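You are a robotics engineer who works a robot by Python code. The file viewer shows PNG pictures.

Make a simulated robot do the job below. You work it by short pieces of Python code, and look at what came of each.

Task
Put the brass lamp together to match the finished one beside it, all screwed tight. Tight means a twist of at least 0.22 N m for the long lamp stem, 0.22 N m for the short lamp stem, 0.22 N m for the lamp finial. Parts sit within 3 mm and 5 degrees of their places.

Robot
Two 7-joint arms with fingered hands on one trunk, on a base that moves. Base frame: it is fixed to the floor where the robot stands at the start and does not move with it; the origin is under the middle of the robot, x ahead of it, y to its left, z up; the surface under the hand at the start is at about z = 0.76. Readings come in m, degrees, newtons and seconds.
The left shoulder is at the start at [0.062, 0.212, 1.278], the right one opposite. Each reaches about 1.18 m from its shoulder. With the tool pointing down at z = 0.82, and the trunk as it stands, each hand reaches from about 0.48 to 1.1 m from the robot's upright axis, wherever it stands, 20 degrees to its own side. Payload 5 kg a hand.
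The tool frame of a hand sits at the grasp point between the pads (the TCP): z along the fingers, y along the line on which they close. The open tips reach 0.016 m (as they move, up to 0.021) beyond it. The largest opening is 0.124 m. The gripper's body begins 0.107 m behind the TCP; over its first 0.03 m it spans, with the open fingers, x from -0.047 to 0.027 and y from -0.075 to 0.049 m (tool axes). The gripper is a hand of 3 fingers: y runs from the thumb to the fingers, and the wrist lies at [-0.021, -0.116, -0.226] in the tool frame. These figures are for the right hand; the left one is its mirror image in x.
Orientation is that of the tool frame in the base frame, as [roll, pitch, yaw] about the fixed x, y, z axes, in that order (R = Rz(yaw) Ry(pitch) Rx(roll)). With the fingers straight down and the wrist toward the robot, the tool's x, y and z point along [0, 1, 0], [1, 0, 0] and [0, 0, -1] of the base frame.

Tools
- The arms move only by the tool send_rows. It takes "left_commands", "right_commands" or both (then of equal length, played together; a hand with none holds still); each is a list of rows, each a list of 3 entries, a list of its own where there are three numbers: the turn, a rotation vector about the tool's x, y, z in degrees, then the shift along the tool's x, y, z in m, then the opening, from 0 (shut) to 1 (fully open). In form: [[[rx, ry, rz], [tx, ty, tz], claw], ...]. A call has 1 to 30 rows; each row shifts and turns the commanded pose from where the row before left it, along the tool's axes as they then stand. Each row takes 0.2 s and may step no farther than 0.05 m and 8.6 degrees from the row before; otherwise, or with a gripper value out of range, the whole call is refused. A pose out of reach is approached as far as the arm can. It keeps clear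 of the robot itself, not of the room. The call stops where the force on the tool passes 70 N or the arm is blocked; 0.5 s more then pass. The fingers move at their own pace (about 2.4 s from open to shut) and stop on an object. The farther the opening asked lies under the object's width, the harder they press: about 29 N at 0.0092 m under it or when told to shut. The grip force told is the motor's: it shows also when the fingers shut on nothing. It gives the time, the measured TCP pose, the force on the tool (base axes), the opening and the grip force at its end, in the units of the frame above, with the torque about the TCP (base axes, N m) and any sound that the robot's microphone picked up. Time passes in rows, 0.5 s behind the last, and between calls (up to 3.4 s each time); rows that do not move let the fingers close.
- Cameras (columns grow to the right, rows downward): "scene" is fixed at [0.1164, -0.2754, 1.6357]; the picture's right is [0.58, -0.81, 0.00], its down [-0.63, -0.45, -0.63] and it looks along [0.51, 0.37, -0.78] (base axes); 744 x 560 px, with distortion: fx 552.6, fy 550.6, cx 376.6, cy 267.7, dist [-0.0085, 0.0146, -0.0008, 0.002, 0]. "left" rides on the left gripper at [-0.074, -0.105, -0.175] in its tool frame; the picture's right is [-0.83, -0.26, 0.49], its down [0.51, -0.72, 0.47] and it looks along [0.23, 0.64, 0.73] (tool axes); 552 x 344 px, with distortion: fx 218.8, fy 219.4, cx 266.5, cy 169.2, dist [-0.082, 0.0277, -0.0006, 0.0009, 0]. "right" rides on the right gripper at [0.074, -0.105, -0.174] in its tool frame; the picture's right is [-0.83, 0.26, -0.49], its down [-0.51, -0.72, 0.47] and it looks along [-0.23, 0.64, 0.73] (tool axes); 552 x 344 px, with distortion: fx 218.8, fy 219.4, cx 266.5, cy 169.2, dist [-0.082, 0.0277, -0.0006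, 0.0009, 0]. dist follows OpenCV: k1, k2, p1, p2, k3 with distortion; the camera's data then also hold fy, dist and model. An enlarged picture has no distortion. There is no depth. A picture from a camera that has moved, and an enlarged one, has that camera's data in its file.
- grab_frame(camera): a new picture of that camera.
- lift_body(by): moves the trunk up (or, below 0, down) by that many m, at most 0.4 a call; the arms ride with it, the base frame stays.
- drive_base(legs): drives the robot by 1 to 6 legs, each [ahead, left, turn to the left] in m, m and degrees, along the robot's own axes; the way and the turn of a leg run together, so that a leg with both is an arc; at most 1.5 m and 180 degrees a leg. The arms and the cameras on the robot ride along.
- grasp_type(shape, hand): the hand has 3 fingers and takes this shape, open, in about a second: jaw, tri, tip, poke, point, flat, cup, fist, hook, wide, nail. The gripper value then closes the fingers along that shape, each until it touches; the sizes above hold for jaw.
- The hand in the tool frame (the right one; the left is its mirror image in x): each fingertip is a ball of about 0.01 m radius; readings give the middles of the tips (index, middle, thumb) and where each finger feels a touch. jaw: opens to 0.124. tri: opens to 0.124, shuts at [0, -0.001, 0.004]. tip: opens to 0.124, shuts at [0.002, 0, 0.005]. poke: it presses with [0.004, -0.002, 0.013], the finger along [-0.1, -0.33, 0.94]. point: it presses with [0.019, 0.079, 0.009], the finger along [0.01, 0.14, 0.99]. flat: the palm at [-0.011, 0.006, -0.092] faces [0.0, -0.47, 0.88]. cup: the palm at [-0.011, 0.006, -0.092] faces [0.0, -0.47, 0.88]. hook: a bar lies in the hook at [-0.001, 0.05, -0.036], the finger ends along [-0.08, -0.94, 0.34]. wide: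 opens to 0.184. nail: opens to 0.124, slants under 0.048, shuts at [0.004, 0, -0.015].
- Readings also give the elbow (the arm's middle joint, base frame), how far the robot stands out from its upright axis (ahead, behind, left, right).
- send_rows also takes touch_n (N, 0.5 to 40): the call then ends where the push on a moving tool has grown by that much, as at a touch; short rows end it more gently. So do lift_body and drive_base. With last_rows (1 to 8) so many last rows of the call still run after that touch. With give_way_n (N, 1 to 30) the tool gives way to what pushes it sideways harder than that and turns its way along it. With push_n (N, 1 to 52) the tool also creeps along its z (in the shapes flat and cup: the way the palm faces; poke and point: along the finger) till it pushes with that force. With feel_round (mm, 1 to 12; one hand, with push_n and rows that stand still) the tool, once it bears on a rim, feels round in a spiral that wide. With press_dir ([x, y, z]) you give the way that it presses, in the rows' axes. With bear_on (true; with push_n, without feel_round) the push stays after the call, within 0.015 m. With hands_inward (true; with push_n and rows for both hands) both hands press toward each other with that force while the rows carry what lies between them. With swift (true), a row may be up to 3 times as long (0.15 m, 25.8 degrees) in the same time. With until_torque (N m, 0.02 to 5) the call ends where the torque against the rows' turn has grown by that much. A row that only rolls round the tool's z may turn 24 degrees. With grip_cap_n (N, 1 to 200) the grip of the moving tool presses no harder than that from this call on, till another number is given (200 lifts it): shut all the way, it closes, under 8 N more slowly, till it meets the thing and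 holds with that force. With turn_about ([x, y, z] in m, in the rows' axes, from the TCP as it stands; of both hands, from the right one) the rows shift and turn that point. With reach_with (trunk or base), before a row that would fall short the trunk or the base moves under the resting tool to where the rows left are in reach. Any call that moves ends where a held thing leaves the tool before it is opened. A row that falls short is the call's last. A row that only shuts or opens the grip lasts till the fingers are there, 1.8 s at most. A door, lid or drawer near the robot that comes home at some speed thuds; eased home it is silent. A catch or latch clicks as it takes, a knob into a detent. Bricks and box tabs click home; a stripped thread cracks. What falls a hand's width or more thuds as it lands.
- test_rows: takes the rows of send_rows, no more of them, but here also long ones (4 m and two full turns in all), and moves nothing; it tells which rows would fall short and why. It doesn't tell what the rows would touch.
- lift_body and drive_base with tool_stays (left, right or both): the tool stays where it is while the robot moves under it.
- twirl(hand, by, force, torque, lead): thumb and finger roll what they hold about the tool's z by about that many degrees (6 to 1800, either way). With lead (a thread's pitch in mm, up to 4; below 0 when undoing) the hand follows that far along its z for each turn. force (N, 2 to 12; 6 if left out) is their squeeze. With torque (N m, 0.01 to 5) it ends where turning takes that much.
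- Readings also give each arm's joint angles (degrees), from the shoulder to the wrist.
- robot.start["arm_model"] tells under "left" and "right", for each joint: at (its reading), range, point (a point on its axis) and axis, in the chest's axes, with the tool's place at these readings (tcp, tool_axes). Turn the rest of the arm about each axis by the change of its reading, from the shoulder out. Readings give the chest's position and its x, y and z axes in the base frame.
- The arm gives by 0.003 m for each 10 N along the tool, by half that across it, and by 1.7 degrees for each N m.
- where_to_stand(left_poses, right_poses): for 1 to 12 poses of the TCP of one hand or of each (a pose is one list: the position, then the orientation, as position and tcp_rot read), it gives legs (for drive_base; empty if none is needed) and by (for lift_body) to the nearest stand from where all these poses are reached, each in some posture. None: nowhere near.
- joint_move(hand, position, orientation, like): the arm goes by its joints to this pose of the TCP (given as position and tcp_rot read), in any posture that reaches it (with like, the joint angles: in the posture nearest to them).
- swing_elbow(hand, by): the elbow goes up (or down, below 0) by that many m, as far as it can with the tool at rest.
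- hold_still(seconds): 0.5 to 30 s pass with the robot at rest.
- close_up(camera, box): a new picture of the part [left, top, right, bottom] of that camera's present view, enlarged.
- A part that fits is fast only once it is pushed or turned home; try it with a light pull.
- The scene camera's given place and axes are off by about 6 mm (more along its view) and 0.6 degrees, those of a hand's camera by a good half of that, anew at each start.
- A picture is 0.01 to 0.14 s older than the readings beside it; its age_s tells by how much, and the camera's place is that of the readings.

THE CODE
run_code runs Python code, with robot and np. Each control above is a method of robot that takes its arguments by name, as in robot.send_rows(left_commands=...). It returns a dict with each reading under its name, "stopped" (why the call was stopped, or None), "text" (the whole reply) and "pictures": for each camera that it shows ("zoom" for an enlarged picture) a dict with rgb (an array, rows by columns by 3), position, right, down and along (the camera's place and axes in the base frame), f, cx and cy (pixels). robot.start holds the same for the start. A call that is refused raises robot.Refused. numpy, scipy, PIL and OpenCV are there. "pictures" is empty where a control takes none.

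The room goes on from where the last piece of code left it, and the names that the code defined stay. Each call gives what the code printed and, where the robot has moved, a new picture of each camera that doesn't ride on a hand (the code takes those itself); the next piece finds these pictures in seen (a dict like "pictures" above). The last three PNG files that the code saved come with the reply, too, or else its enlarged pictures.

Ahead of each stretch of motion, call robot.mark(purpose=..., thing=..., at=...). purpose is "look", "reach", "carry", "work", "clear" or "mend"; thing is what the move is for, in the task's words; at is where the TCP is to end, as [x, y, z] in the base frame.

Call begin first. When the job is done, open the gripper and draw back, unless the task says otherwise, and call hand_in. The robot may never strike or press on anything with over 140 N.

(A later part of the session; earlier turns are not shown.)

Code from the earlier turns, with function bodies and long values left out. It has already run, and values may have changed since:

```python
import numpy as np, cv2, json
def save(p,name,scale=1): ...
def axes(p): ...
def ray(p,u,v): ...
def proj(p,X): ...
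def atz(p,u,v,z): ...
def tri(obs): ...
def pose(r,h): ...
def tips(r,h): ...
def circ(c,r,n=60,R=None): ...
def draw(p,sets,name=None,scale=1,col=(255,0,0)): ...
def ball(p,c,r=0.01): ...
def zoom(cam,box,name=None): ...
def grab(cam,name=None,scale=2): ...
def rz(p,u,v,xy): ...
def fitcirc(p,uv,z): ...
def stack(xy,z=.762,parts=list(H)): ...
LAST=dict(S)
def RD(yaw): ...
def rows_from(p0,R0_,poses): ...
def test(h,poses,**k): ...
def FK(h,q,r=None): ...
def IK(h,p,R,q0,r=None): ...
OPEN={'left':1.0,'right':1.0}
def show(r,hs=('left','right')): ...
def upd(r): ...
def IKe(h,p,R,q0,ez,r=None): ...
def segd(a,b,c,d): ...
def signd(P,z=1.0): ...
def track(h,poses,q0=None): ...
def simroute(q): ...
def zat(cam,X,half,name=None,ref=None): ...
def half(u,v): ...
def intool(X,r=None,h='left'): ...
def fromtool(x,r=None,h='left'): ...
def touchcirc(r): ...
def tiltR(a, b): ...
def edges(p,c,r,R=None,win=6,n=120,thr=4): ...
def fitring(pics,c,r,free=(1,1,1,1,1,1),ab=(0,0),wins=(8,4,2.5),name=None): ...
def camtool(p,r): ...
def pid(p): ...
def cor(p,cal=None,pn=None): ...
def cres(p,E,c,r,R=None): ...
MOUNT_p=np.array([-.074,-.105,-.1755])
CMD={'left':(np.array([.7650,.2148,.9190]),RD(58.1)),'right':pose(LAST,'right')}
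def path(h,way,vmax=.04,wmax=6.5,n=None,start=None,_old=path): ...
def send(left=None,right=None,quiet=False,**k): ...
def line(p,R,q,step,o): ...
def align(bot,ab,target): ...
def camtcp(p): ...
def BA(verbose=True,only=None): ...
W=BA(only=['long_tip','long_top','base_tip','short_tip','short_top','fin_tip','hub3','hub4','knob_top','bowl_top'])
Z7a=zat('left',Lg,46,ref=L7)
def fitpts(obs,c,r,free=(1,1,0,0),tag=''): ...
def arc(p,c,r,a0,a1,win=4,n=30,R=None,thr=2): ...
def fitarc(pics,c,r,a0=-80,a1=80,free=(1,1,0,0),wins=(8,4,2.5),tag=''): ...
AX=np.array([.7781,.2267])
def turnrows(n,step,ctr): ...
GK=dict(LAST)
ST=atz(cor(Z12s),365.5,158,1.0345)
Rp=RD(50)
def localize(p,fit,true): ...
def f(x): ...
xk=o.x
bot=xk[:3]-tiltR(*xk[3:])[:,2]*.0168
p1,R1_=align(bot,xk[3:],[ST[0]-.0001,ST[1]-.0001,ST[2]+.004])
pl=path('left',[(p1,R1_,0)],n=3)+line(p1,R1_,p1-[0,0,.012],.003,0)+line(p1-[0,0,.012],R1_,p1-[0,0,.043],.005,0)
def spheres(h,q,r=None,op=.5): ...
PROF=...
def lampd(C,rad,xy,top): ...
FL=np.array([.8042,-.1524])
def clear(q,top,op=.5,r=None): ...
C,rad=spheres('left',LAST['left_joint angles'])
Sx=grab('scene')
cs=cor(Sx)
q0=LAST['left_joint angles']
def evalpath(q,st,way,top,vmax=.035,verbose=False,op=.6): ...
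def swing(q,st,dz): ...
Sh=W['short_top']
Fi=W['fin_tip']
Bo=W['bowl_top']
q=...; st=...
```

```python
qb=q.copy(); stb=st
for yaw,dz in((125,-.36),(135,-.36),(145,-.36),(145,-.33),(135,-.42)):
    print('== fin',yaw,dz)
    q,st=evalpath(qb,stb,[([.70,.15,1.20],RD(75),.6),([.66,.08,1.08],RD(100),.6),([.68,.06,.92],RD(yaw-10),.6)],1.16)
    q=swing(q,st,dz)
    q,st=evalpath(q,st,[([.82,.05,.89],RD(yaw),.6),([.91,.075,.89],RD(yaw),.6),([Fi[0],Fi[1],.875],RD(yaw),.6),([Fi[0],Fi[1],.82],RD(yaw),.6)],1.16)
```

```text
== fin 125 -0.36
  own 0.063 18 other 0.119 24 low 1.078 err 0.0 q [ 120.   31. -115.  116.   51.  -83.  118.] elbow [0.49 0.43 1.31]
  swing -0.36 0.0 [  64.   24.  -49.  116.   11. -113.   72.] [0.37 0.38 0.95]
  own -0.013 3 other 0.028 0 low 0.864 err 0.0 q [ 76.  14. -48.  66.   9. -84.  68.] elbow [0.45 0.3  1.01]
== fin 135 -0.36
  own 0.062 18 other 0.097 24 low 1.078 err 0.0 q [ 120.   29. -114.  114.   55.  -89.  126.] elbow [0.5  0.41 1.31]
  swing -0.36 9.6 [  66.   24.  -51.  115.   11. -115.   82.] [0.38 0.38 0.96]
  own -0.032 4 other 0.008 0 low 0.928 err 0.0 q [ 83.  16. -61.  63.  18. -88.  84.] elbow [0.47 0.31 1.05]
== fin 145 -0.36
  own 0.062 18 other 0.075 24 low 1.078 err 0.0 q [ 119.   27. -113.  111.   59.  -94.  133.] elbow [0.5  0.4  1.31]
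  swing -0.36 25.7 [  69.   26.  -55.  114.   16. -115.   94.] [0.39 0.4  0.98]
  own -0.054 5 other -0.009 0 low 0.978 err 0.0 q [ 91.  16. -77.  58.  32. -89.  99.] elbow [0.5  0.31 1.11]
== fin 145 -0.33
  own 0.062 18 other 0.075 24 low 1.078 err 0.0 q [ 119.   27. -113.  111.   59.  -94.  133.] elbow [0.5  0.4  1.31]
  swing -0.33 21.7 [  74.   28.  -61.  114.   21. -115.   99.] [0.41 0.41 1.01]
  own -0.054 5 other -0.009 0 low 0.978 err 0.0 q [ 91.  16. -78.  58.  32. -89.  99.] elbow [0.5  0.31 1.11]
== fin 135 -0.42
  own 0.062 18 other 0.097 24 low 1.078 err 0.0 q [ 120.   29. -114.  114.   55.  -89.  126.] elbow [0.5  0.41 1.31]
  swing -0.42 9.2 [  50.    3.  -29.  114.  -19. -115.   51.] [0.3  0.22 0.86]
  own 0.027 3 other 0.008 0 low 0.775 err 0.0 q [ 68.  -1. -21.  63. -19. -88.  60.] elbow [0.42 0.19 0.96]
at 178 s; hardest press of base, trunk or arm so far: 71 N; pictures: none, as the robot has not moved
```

```python
STG=np.array([.69,.03])
for dz,yaw,y1 in((.27,110,95),(.27,125,100),(.32,110,95),(.32,125,100),(.36,110,95),(.36,100,90),(.36,125,100)):
    print('== swing',dz,yaw)
    st=CMD['left']; q=np.array(LAST['left_joint angles'])
    q,st=evalpath(q,st,[([.776,.222,1.06],RD(52),.6),([.88,.16,1.05],RD(70),.6),([Fi[0],Fi[1],1.0],RD(85),.6)],1.0345)
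    q=swing(q,st,dz)
    q,st=evalpath(q,st,[([Fi[0],Fi[1],.92],RD(y1),.6),([Fi[0],Fi[1],.8235],RD(yaw),.6)],1.0345)
    q,st=evalpath(q,st,[([Fi[0],Fi[1],.86],RD(yaw-5),.6),([.92,.12,.94],RD(y1-8),.6),([.80,.085,.96],RD(80),.6),([STG[0],STG[1],.87],RD(78),.6),([STG[0],STG[1],.812],RD(78),.6)],1.0345)
    q,st=evalpath(q,st,[([STG[0],STG[1],.87],RD(76),.6),([.80,.05,.97],RD(66),.6),([Sh[0],Sh[1],.96],RD(66),.6),([Sh[0],Sh[1],.859],RD(75),.6)],1.0345)
```

```text
== swing 0.27 110
  own 0.049 18 other 0.12 24 low 0.971 err 0.0 q [ 83.  23. -43.  78.  34. -80.  28.] elbow [0.47 0.37 1.07]
  swing 0.27 0.0 [ 124.   30. -115.   78.   73.  -47.   55.] [0.49 0.42 1.34]
  own 0.015 3 other 0.1 24 low 0.981 err 0.0 q [ 112.   22. -119.   70.   57.  -54.   89.] elbow [0.52 0.36 1.25]
  own 0.023 3 other 0.072 22 low 0.97 err 0.0 q [ 112.   33. -119.  110.   35.  -55.   91.] elbow [0.48 0.45 1.25]
  own 0.045 3 other 0.061 24 low 0.981 err 0.0 q [ 114.   21. -117.   70.   68.  -36.   53.] elbow [0.52 0.36 1.27]
== swing 0.27 125
  own 0.049 18 other 0.12 24 low 0.971 err 0.0 q [ 83.  23. -43.  78.  34. -80.  28.] elbow [0.47 0.37 1.07]
  swing 0.27 0.0 [ 124.   30. -115.   78.   73.  -47.   55.] [0.49 0.42 1.34]
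  own 0.027 3 other 0.092 24 low 0.981 err 0.0 q [ 112.   18. -119.   66.   59.  -63.  101.] elbow [0.53 0.33 1.25]
  own 0.034 3 other 0.072 22 low 0.97 err 0.0 q [ 112.   33. -120.  110.   35.  -55.   91.] elbow [0.48 0.45 1.25]
  own 0.045 3 other 0.061 24 low 0.981 err 0.0 q [ 114.   21. -118.   70.   69.  -36.   53.] elbow [0.52 0.36 1.27]
== swing 0.32 110
  own 0.049 18 other 0.12 24 low 0.971 err 0.0 q [ 83.  23. -43.  78.  34. -80.  28.] elbow [0.47 0.37 1.07]
  swing 0.32 0.0 [ 132.   26. -128.   78.   80.  -39.   57.] [0.49 0.4  1.39]
  own 0.031 3 other 0.1 24 low 0.981 err 0.0 q [ 119.   18. -132.   70.   64.  -47.   94.] elbow [0.53 0.33 1.29]
  own 0.038 3 other 0.072 22 low 0.97 err 0.0 q [ 120.   29. -129.  110.   35.  -50.  100.] elbow [0.49 0.42 1.3 ]
  own 0.061 3 other 0.061 24 low 0.981 err 0.0 q [ 121.   17. -131.   70.   75.  -29.   57.] elbow [0.53 0.33 1.31]
== swing 0.32 125
  own 0.049 18 other 0.12 24 low 0.971 err 0.0 q [ 83.  23. -43.  78.  34. -80.  28.] elbow [0.47 0.37 1.07]
  swing 0.32 0.0 [ 132.   26. -128.   78.   80.  -39.   57.] [0.49 0.4  1.39]
  own 0.044 3 other 0.092 24 low 0.981 err 0.0 q [ 118.   14. -132.   66.   69.  -56.  105.] elbow [0.53 0.3  1.29]
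  own 0.05 3 other 0.072 22 low 0.97 err 0.0 q [ 120.   29. -130.  110.   35.  -50.  100.] elbow [0.49 0.42 1.3 ]
  own 0.062 3 other 0.061 24 low 0.981 err 0.0 q [ 121.   17. -131.   70.   76.  -28.   58.] elbow [0.53 0.33 1.32]
== swing 0.36 110
  own 0.049 18 other 0.12 24 low 0.971 err 0.0 q [ 83.  23. -43.  78.  34. -80.  28.] elbow [0.47 0.37 1.07]
  swing 0.36 0.0 [ 137.   21. -139.   78.   88.  -32.   59.] [0.49 0.36 1.43]
  own 0.038 0 other 0.1 24 low 0.981 err 0.0 q [ 124.   12. -145.   70.   72.  -39.   99.] elbow [0.53 0.29 1.33]
  own 0.039 0 other 0.072 22 low 0.97 err 0.0 q [ 125.   25. -137.  110.   34.  -46.  107.] elbow [0.5  0.39 1.34]
  own 0.067 0 other 0.061 24 low 0.981 err 0.0 q [ 126.   12. -143.   70.   83.  -21.   61.] elbow [0.53 0.29 1.35]
== swing 0.36 100
  own 0.049 18 other 0.12 24 low 0.971 err 0.0 q [ 83.  23. -43.  78.  34. -80.  28.] elbow [0.47 0.37 1.07]
  swing 0.36 0.0 [ 137.   21. -139.   78.   88.  -32.   59.] [0.49 0.36 1.43]
  own 0.02 0 other 0.106 24 low 0.981 err 0.0 q [ 123.   14. -144.   71.   69.  -33.   91.] elbow [0.53 0.31 1.33]
  own 0.022 0 other 0.072 22 low 0.97 err 0.0 q [ 124.   25. -136.  110.   34.  -47.  106.] elbow [0.5  0.39 1.34]
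  own 0.067 0 other 0.061 24 low 0.981 err 0.0 q [ 125.   13. -142.   70.   82.  -22.   61.] elbow [0.53 0.29 1.35]
== swing 0.36 125
  own 0.049 18 other 0.12 24 low 0.971 err 0.0 q [ 83.  23. -43.  78.  34. -80.  28.] elbow [0.47 0.37 1.07]
  swing 0.36 0.0 [ 137.   21. -139.   78.   88.  -32.   59.] [0.49 0.36 1.43]
  own 0.059 3 other 0.092 24 low 0.981 err 0.0 q [ 123.    9. -145.   66.   78.  -49.  107.] elbow [0.54 0.26 1.33]
  own 0.067 3 other 0.072 22 low 0.97 err 0.0 q [ 125.   24. -137.  110.   34.  -46.  108.] elbow [0.5  0.39 1.34]
  own 0.067 0 other 0.061 24 low 0.981 err 0.0 q [ 126.   11. -144.   70.   83.  -20.   61.] elbow [0.53 0.29 1.35]
at 178 s; hardest press of base, trunk or arm so far: 71 N; pictures: none, as the robot has not moved
```

```python
CMD['left']=(np.array([p1[0],p1[1],1.0171]),R1_); p,R=CMD['left']
robot.mark(purpose='clear',thing='ribbed lamp knob',at=[float(p[0]),float(p[1]),1.06])
r=send(left=[(p,R,.58)],quiet=True)
robot.mark(purpose='reach',thing='lamp finial',at=[float(Fi[0]),float(Fi[1]),.8235])
r=send(left=path('left',[([p[0]+.002,p[1]-.001,1.064],RD(52),.65),([.87,.165,1.058],RD(69),.85),([Fi[0],Fi[1],1.0],RD(85),1)]),quiet=True)
print(r['left_elbow'])
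r=upd(robot.swing_elbow(hand='left',by=.35)); print(r['stopped'],r['left_elbow'],r['left_joint angles'])
r=upd(robot.grasp_type(shape='tip',hand='left')); show(r,['left']); OPEN['left']=1.0
L16=grab('left','a.png'); Z16a=zat('left',Fi-[0,0,.03],46,ref=L16); draw(cor(Z16a),[Fi,circ([Fi[0],Fi[1],.8205],.018)],'b.png',2); print(camtcp(L16),CMD['left'][0])
Z16s=zat('scene',[AX[0],AX[1],1.02],40,'c.png')
```

```text
left read-cmd mm [ 2.8 -2.3 -0.9] deg [ 0.01 -0.16 -0.1 ]
left read-cmd mm [ 0.3 -0.4 -0.8] deg [ 0.01  0.1  -0.1 ]
[0.4631, 0.3691, 1.0721]
None [0.4883, 0.3681, 1.4238] [135.7, 22.5, -136.6, 77.5, 86.4, -33.9, 58.0]
t 186.1 stopped None
left [0.9335, 0.1222, 0.9983] [-179.9, 0.0, 84.9] F [0.4, 0.2, -0.5] T [-0.02, -0.01, 0.0] gap 0.1183 grip 0.1 
   tips [[-0.0003, 0.07, 0.0025], [0.0135, -0.0044, -0.0543], [0.0001, -0.0723, 0.0016]] q [135.5, 22.6, -136.6, 77.5, 86.4, -33.9, 57.9]
   hardest press of base, trunk or arm so far 71 N
   stops so far 1
[0.9333 0.1217 0.9992] [0.9333 0.1236 1.    ]
at 189 s; hardest press of base, trunk or arm so far: 71 N; pictures: scene, a.png, b.png, c.png
```

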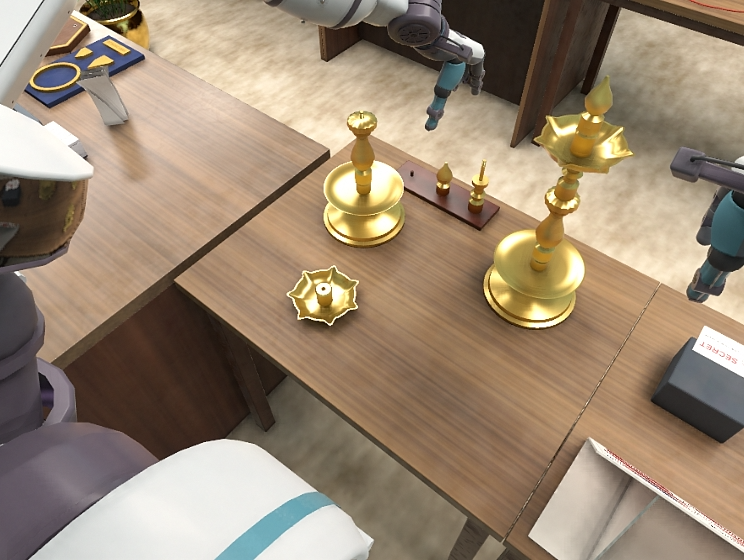

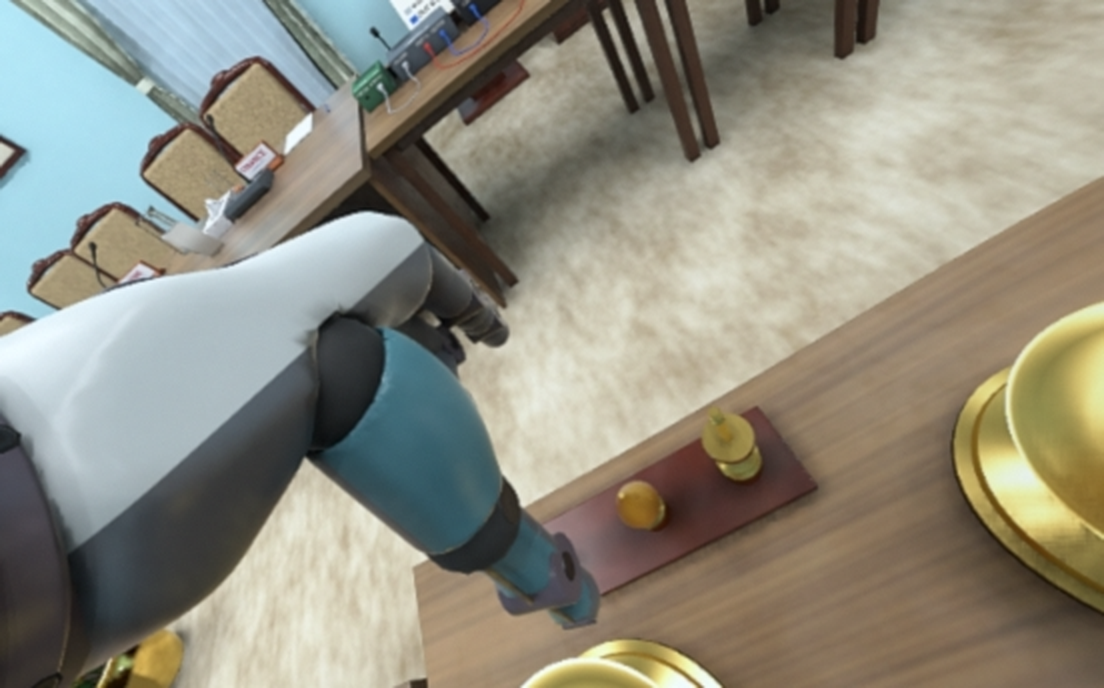

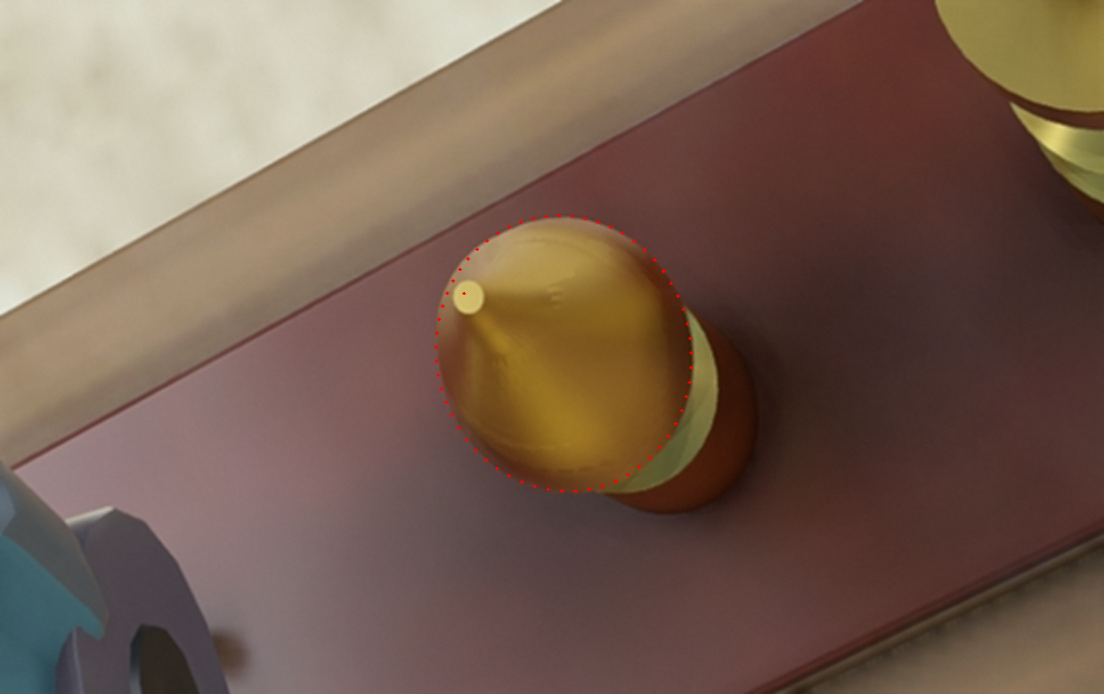

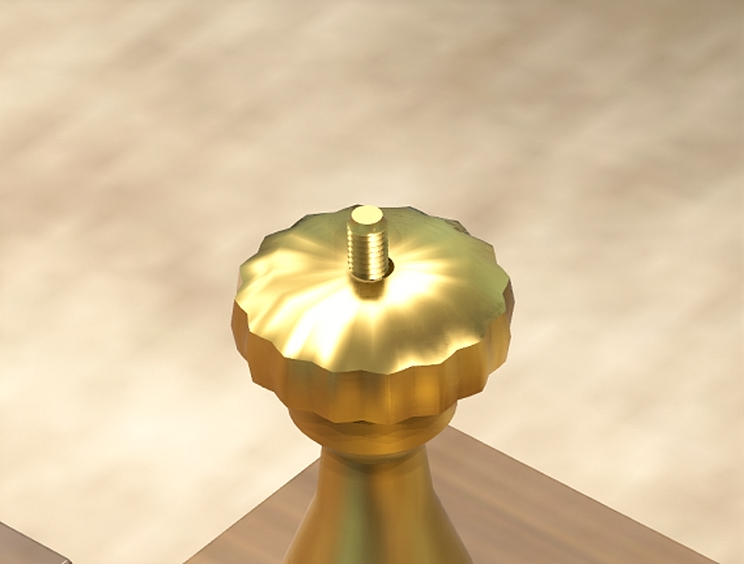

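```python
ZFF=zat('scene',[FL[0],FL[1],1.19],45)
draw(cor(ZFF),[circ([FL[0],FL[1],1.149+h],r_,40) for r_,h in((.015,0),(.0153,.023),(.018,.048),(.002,.086))],'b.png',1.5)
CMD['left']=(np.array([.9334,.1222,.9990]),RD(84.9))
Rf=RD(125); g=np.array([Fi[0]-.0002,Fi[1]-.0004,.8235])-Rf@[-.002,0,0]
way=[([g[0],g[1],.93],RD(101),.65),([g[0],g[1],.88],RD(117),.45)]
q,st=evalpath(np.array(LAST['left_joint angles']),CMD['left'],way,1.0345,vmax=.025)
evalpath(q,st,[(g,Rf,.4)],1.0345)
r=send(left=path('left',way,vmax=.025,wmax=5)); print(r['left_elbow'],clear(r['left_joint angles'],1.0345))
evalpath(np.array(LAST['left_joint angles']),CMD['left'],[(g,Rf,.4)],1.0345)
L17=grab('left','a.png'); print(camtcp(L17),CMD['left'][0])
```

```text
own 0.074 15 other 0.088 24 low 1.038 err 0.0 q [ 127.   13. -142.   72.   75.  -47.  100.] elbow [0.53 0.3  1.36]
  own 0.056 3 other 0.103 24 low 0.981 err 0.0 q [ 122.   10. -142.   67.   76.  -50.  107.] elbow [0.54 0.27 1.32]
left read-cmd mm [-0.8  0.7 -1.2] deg [-0.05  0.31  0.1 ]
t 195.9 stopped None
left [0.9311, 0.1256, 0.8788] [-179.7, -0.1, 117.1] F [0.1, -0.3, 0.0] T [-0.01, 0.0, -0.01] gap 0.0536 grip 0.1 
   tips [[-0.0008, 0.034, 0.0045], [0.0127, -0.004, -0.0581], [-0.0007, -0.0362, 0.003]] q [118.8, 20.5, -123.4, 71.8, 63.8, -58.1, 94.6]
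   left joints allow a turn about the tool's z of [50.0, -70.0]
   hardest press of base, trunk or arm so far 71 N
   stops so far 1
[0.5216, 0.348, 1.3015] (np.float64(0.069), 3, np.float64(0.098), 24, np.float64(1.038))
  own 0.034 3 other 0.103 24 low 0.981 err 0.0 q [ 114.   17. -124.   67.   63.  -60.  102.] elbow [0.53 0.32 1.27]
[0.9311 0.125  0.8791] [0.9319 0.1249 0.88  ]
at 196 s; hardest press of base, trunk or arm so far: 71 N; pictures: scene, b.png, a.png
```

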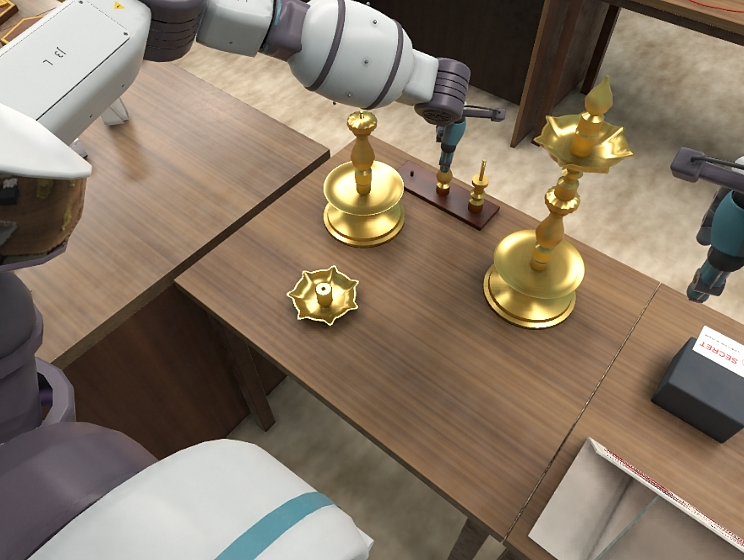

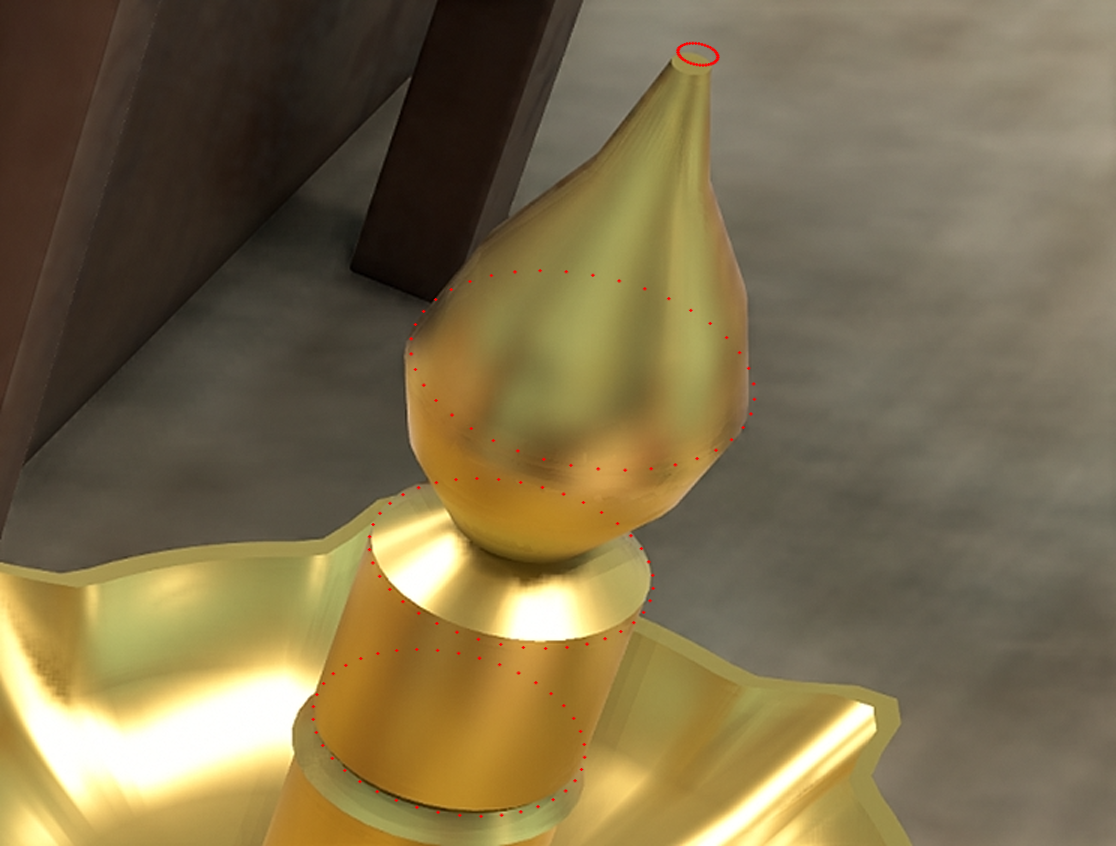

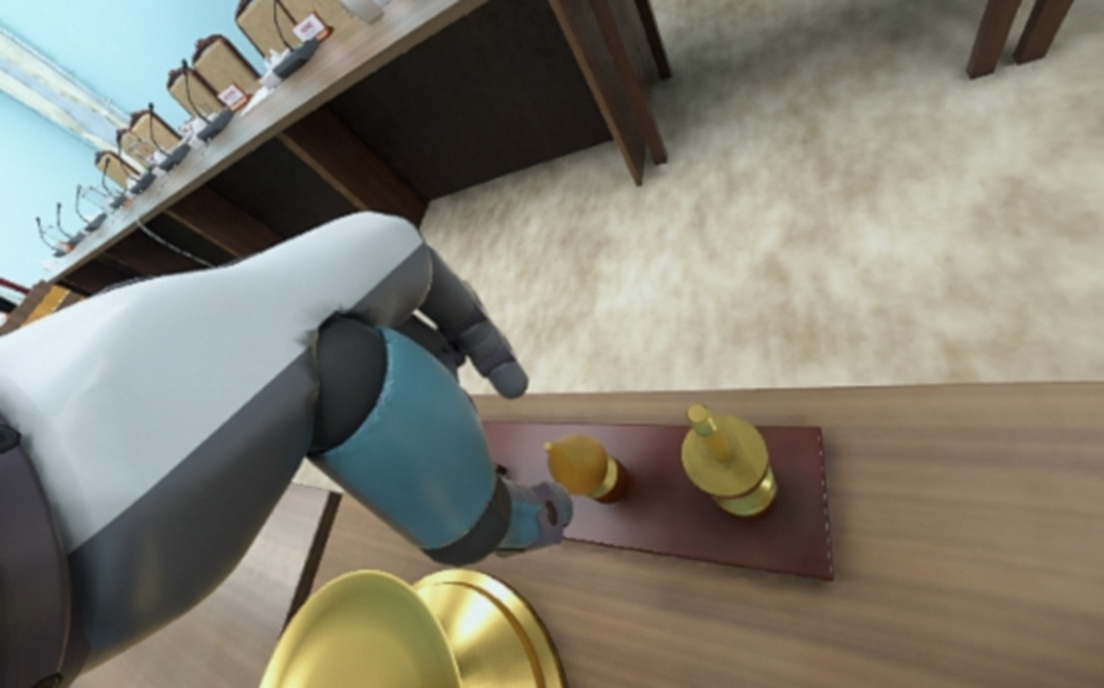

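```python
CMD['left']=(np.array([.9313,.1251,.8792]),RD(117.1))
Rf=RD(135); g=np.array([Fi[0]-.0002,Fi[1]-.0004,.8245])-Rf@[-.002,0,0]
way=[([g[0],g[1],.85],RD(130),.41),(g,Rf,.39)]
evalpath(np.array(LAST['left_joint angles']),CMD['left'],way,1.0345)
r=send(left=path('left',way,vmax=.018,wmax=5)); print(r['left_elbow'],clear(r['left_joint angles'],1.0345))
L18=grab('left'); print(camtcp(L18),CMD['left'][0]); Z18a=zat('left',Fi-[0,0,.035],46,ref=L18); draw(cor(Z18a),[Fi,circ([Fi[0],Fi[1],.8212],.018)],'a.png',2)
print(intool([Fi[0],Fi[1],.8212])); Z18s=zoom('scene',[340,70,520,230],'b.png')
```

```text
own 0.041 3 other 0.091 0 low 0.982 err 0.0 q [ 113.   15. -124.   63.   65.  -66.  108.] elbow [0.53 0.3  1.26]
left read-cmd mm [0.5 2.  2.1] deg [ 0.21  0.07 -0.  ]
t 197.7 stopped None
left [0.9321, 0.1266, 0.8266] [179.9, -0.2, 135.0] F [0.5, -0.7, -0.5] T [0.01, -0.01, 0.04] gap 0.0481 grip 0.1 
   tips [[-0.0005, 0.0346, 0.005], [0.0138, -0.0045, -0.0567], [0.0004, -0.035, 0.0021]] q [113.7, 14.8, -123.3, 63.4, 65.4, -66.6, 108.0]
   left joints allow a turn about the tool's z of [60.0, -50.0]
   hardest press of base, trunk or arm so far 71 N
   stops so far 1
[0.5339, 0.3051, 1.2611] (np.float64(0.041), 3, np.float64(0.094), 0, np.float64(0.983))
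[0.9322 0.125  0.8254] [0.9316 0.1246 0.8245]
[-0.0029 -0.0013  0.0054]
at 198 s; hardest press of base, trunk or arm so far: 71 N; pictures: scene, a.png, b.png
```

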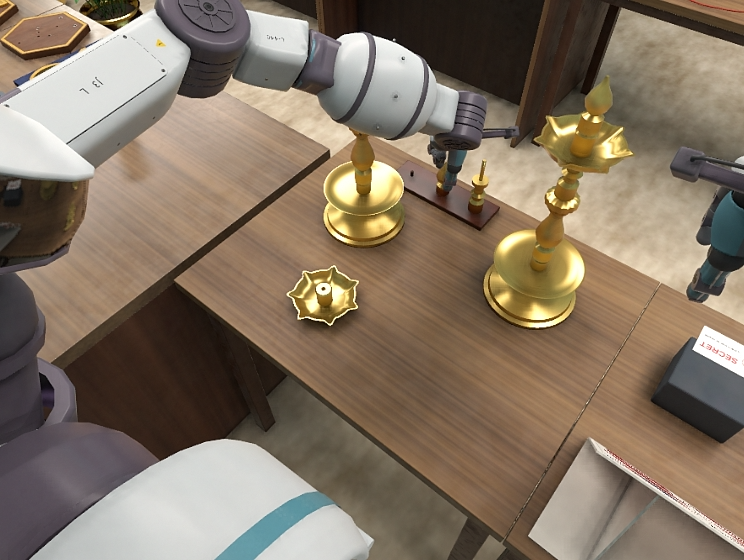

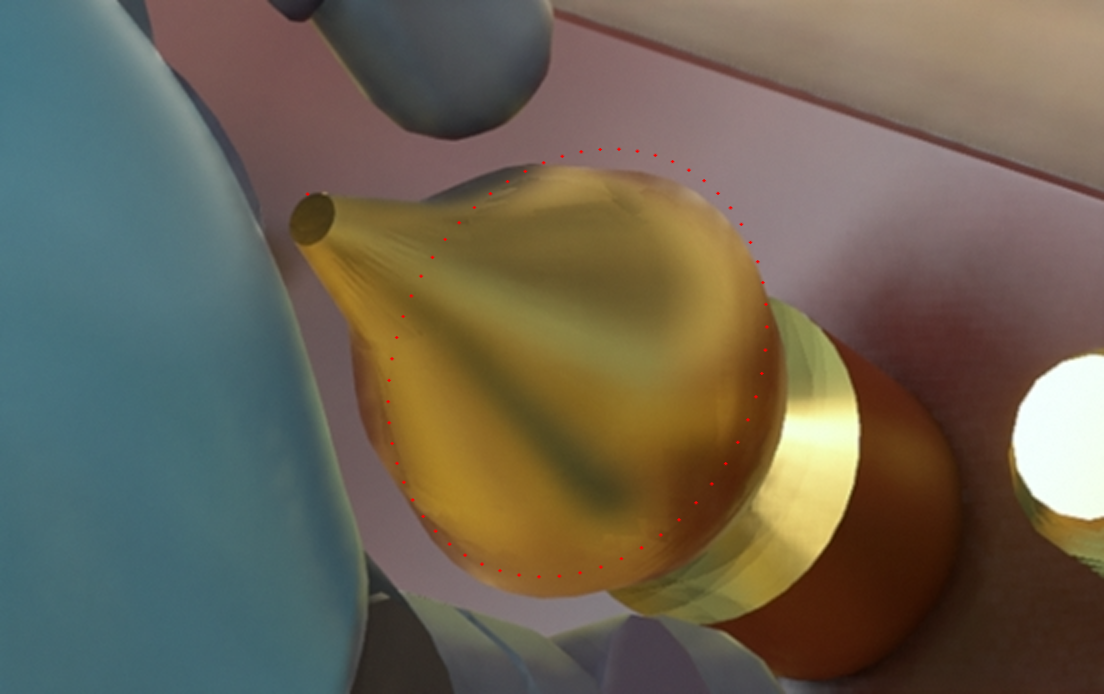

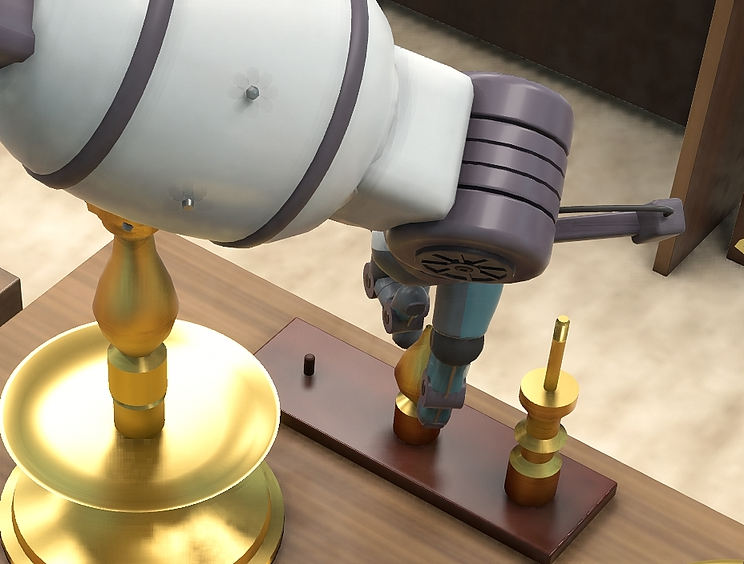

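```python
Rm=np.array([[-0.8298,-0.2614,0.4930],[0,0,0],[0.232,0.642,0.7308]]); Rm[1]=np.cross(Rm[2],Rm[0])
def toolcam(p):
    q={k:p[k] for k in('f','cx','cy','rgb')}; q.update(cam='left',position=MOUNT_p,right=Rm[0],down=Rm[1],along=Rm[2]); return cor(q,pn={})
def toolpos(p,u,v,z): return atz(toolcam(p),u,v,z)
print('check long stem held',toolpos(Z7a,*half(557,345),-.0015))
ft=toolpos(Z18a,*half(312,219),.8257-.859); print('finial in tool',ft)
CMD['left']=(np.array([.9321,.1256,.8255]),Rf); p,R=CMD['left']
d=R@[ft[0]+.0015,ft[1]+.0003,0]+[0,0,-.0013]; print(d); assert np.linalg.norm(d)<.005
p=p+d
r=send(left=[(p,R,.39),(p,R,0),(p,R,0),(p,R,0)],grip_cap_n=18)
L19=grab('left'); Z19a=zat('left',Fi-[0,0,.035],46,ref=L19); save(Z19a,'a.png',2); GF=dict(LAST)
Z19s=zat('scene',Fi-[0,0,.04],35,'b.png')
```

```text
check long stem held [-0.0002 -0.0006 -0.0015]
finial in tool [-0.0014 -0.0022 -0.0333]
[-0.0014 -0.0013 -0.0013]
left read-cmd mm [ 1.9 -0.6 -1.2] deg [ 0.14  0.14 -0.1 ]
t 199.8 stopped None
left [0.9326, 0.1237, 0.823] [180.0, -0.2, 134.9] F [0.2, -0.1, 0.3] T [0.01, -0.01, -0.02] gap 0.0287 grip 17.6 
   tips [[-0.002, 0.0223, 0.0045], [0.0125, -0.0039, -0.0678], [0.0, -0.0255, 0.0032]] q [113.9, 14.5, -124.2, 63.4, 65.9, -66.2, 108.4]
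   left_mean force [0.36, -0.18, 0.1]
   left_touch [[-0.0025, 0.0173, 0.004], None, [0.0015, -0.018, 0.0056]]
   right_mean force [0.22, 0.06, -0.02]
   left joints allow a turn about the tool's z of [60.0, -50.0]
   hardest press of base, trunk or arm so far 71 N
   stops so far 1
at 200 s; hardest press of base, trunk or arm so far: 71 N; pictures: scene, a.png, b.png
```

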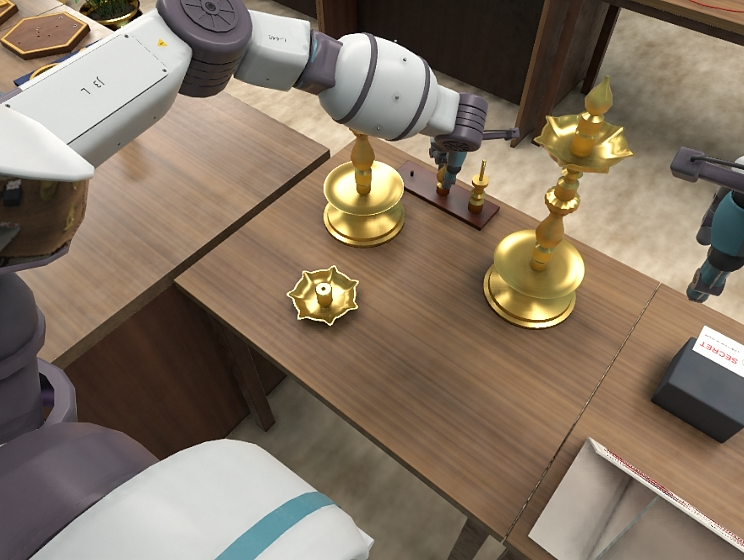

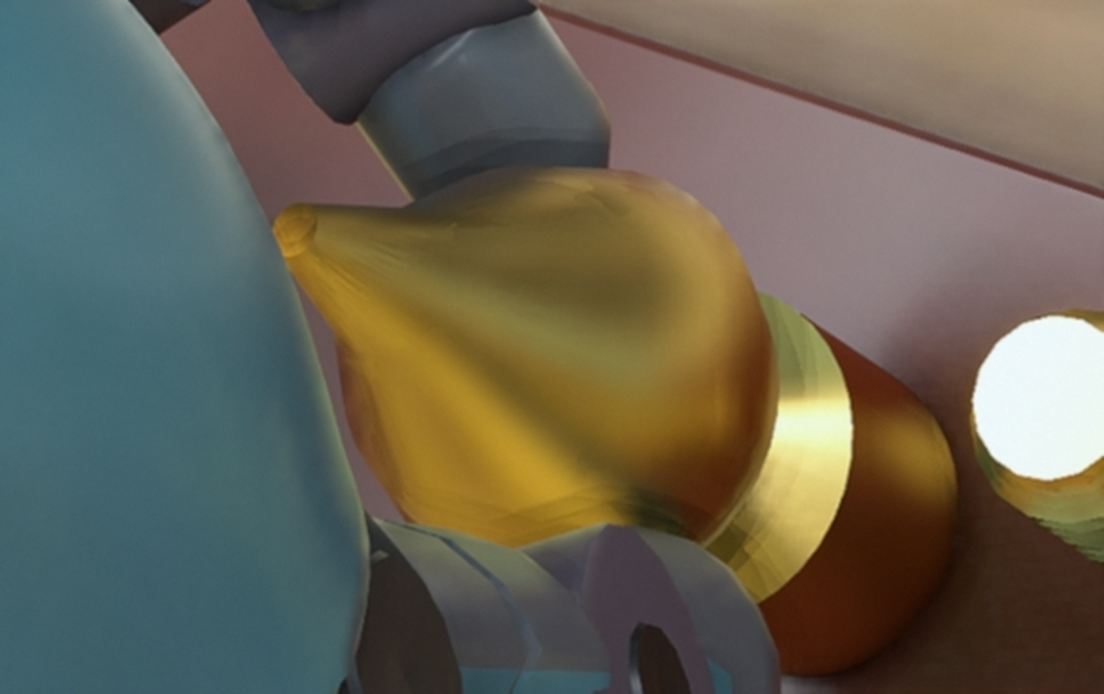

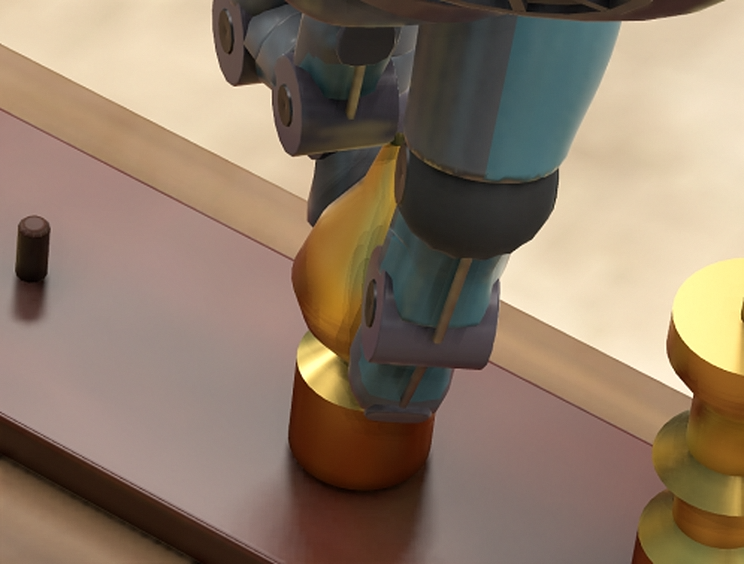

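```python
CMD['left']=(np.array([.9320,.1239,.8237]),RD(134.9)); p,R=CMD['left']
Rg=RD(76); pre=np.array([STG[0],STG[1],.8195])
robot.mark(purpose='carry',thing='lamp finial',at=[float(pre[0]),float(pre[1]),.811])
pl=line(p,R,p+[0,0,.010],.005,0)
way=[(p+[0,0,.04],RD(133),0),([.925,.122,.93],RD(108),0),([.89,.112,.965],RD(90),0),([.79,.08,.96],RD(79),0),([STG[0]+.01,STG[1]+.004,.875],Rg,0),(pre,Rg,0)]
evalpath(np.array(LAST['left_joint angles']),pl[-1][:2],way,1.0345,vmax=.03)
pl+=path('left',way,vmax=.03,start=pl[-1][:2]); print(len(pl))
r=send(left=pl+[pl[-1]]); print(r['left_elbow'])
L20=grab('left'); Z20a=zat('left',fromtool([0,0,.01]),46,ref=L20); save(Z20a,'a.png',2); print(camtcp(L20))
Z20s=zat('scene',fromtool([0,0,.01]),40,'b.png')
```

```text
own 0.055 4 other 0.07 22 low 0.977 err 0.0 q [ 116.   32. -124.  110.   36.  -52.   92.] elbow [0.48 0.44 1.28]
23
left read-cmd mm [-1.9  0.4  1. ] deg [-0.07  0.12  0.3 ]
t 204.9 stopped None
left [0.6881, 0.0304, 0.8205] [-179.9, 0.1, 76.3] F [-0.2, 0.1, -2.9] T [-0.01, 0.01, 0.02] gap 0.0282 grip 17.8 
   tips [[-0.002, 0.0223, 0.0045], [0.0127, -0.0033, -0.0706], [-0.0014, -0.0269, 0.0029]] q [116.5, 32.1, -124.0, 110.3, 35.8, -51.7, 92.7]
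   left_touch [[-0.0022, 0.0175, 0.0033], None, [-0.0013, -0.0183, 0.0046]]
   left joints allow a turn about the tool's z of [40.0, -110.0]
   hardest press of base, trunk or arm so far 71 N
   stops so far 1
[0.4849, 0.44, 1.2797]
[0.6891 0.0293 0.8204]
at 205 s; hardest press of base, trunk or arm so far: 71 N; pictures: scene, a.png, b.png
```

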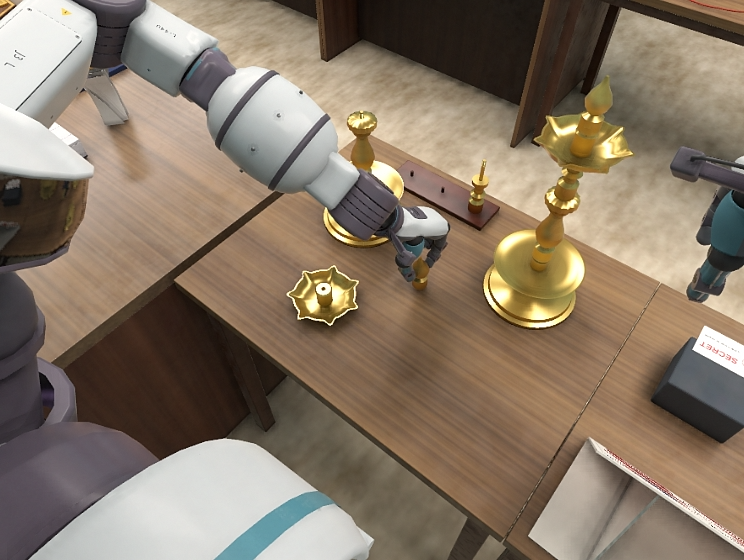

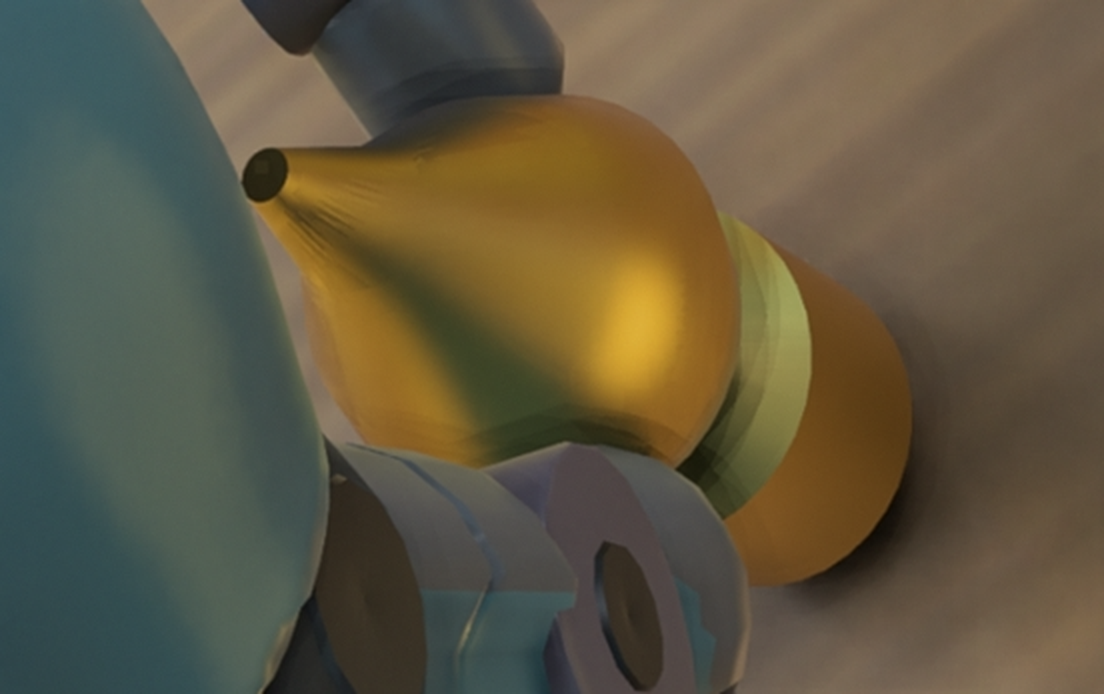

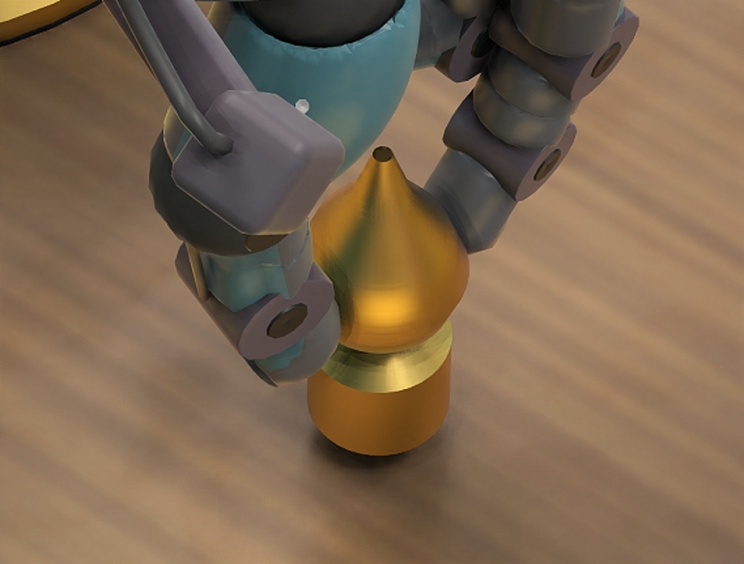

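```python
p,R=CMD['left']; p0=p.copy()
r=send(left=line(p,R,p-[0,0,.014],.002,0),touch_n=3.5)
assert r['stopped'] and abs(r['left_position'][2]-.811)<.004
CMD['left']=(np.array([.6887,.0299,r['left_position'][2]]),RD(76.2)); p,R=CMD['left']
robot.mark(purpose='clear',thing='lamp finial',at=[float(p[0]),float(p[1]),.875])
r=send(left=[(p,R,.42)],quiet=True)
Rsh=RD(80); g=np.array([Sh[0],Sh[1],.8590])-Rsh@[-.004,0,0]
way=[(p+[.001,0,.06],R,.45),([.77,.045,.95],RD(70),.5),([.88,.048,.975],RD(67),.5),([g[0],g[1],.936],RD(71),.45)]
q,st=evalpath(np.array(LAST['left_joint angles']),CMD['left'],way,1.0345)
evalpath(q,st,[(g,Rsh,.38)],1.0345)
robot.mark(purpose='reach',thing='short lamp stem',at=[float(a) for a in g])
r=send(left=path('left',way,vmax=.035)); print(r['left_elbow'],clear(r['left_joint angles'],1.0345))
L21=grab('left'); Z21a=zat('left',Sh+[0,0,.02],46,ref=L21); draw(cor(Z21a),[W['short_tip'],circ(Sh,.0165)],'a.png',2); print(camtcp(L21),CMD['left'][0])
Z21s=zat('scene',[STG[0],STG[1],.80],40,'b.png')
```

```text
left read-cmd mm [-0.9 -0.5  6.4] deg [-0.05  0.22  0.3 ]
t 206.8 stopped stopped in row 7 (left hand): the force on the tool changed by as much as was asked; the commanded pose now lies on the row's line, as far along as the tool got
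left [0.6891, 0.0295, 0.8119] [-179.8, 0.1, 76.3] F [-0.8, -0.4, -2.9] T [-0.02, 0.01, -0.01] gap 0.0281 grip 17.7 
   tips [[-0.002, 0.0223, 0.0045], [0.0127, -0.0033, -0.0706], [-0.0001, -0.0261, 0.0026]] q [115.6, 32.1, -123.8, 109.7, 35.3, -51.6, 92.6]
   left_touch [[-0.0023, 0.0164, 0.0034], None, [-0.0002, -0.0184, 0.0056]]
   left joints allow a turn about the tool's z of [40.0, -110.0]
   hardest press of base, trunk or arm so far 71 N
   stops so far 1
   stopped in row 7 (left hand) the force on the tool changed by as much as was asked; the commanded pose now lies on the row's line, as far along as the tool got
left read-cmd mm [ 0.4 -0.4  0. ] deg [-0.07  0.12  0.1 ]
  own 0.104 18 other 0.062 24 low 0.98 err 0.0 q [ 122.   23. -121.   73.   80.  -36.   44.] elbow [0.51 0.37 1.33]
  own 0.054 3 other 0.062 24 low 1.017 err 0.0 q [ 117.   20. -123.   71.   68.  -36.   62.] elbow [0.52 0.34 1.29]
left read-cmd mm [ 0.9 -1.2  0.4] deg [0.19 0.25 0.  ]
t 211.8 stopped None
left [0.9299, 0.0418, 0.9364] [-179.7, -0.1, 71.0] F [0.1, -0.2, 0.1] T [-0.01, 0.02, 0.02] gap 0.0557 grip 0.1 
   tips [[0.0004, 0.0379, 0.0052], [0.0121, -0.0046, -0.0572], [-0.0002, -0.0382, 0.0027]] q [123.3, 21.9, -122.2, 73.1, 81.2, -35.0, 43.5]
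   left joints allow a turn about the tool's z of [80.0, -120.0]
   hardest press of base, trunk or arm so far 71 N
   stops so far 1
[0.5173, 0.3609, 1.3323] (np.float64(0.113), 3, np.float64(0.06), 24, np.float64(1.096))
[0.928  0.0423 0.937 ] [0.929 0.043 0.936]
at 212 s; hardest press of base, trunk or arm so far: 71 N; pictures: scene, a.png, b.png
```

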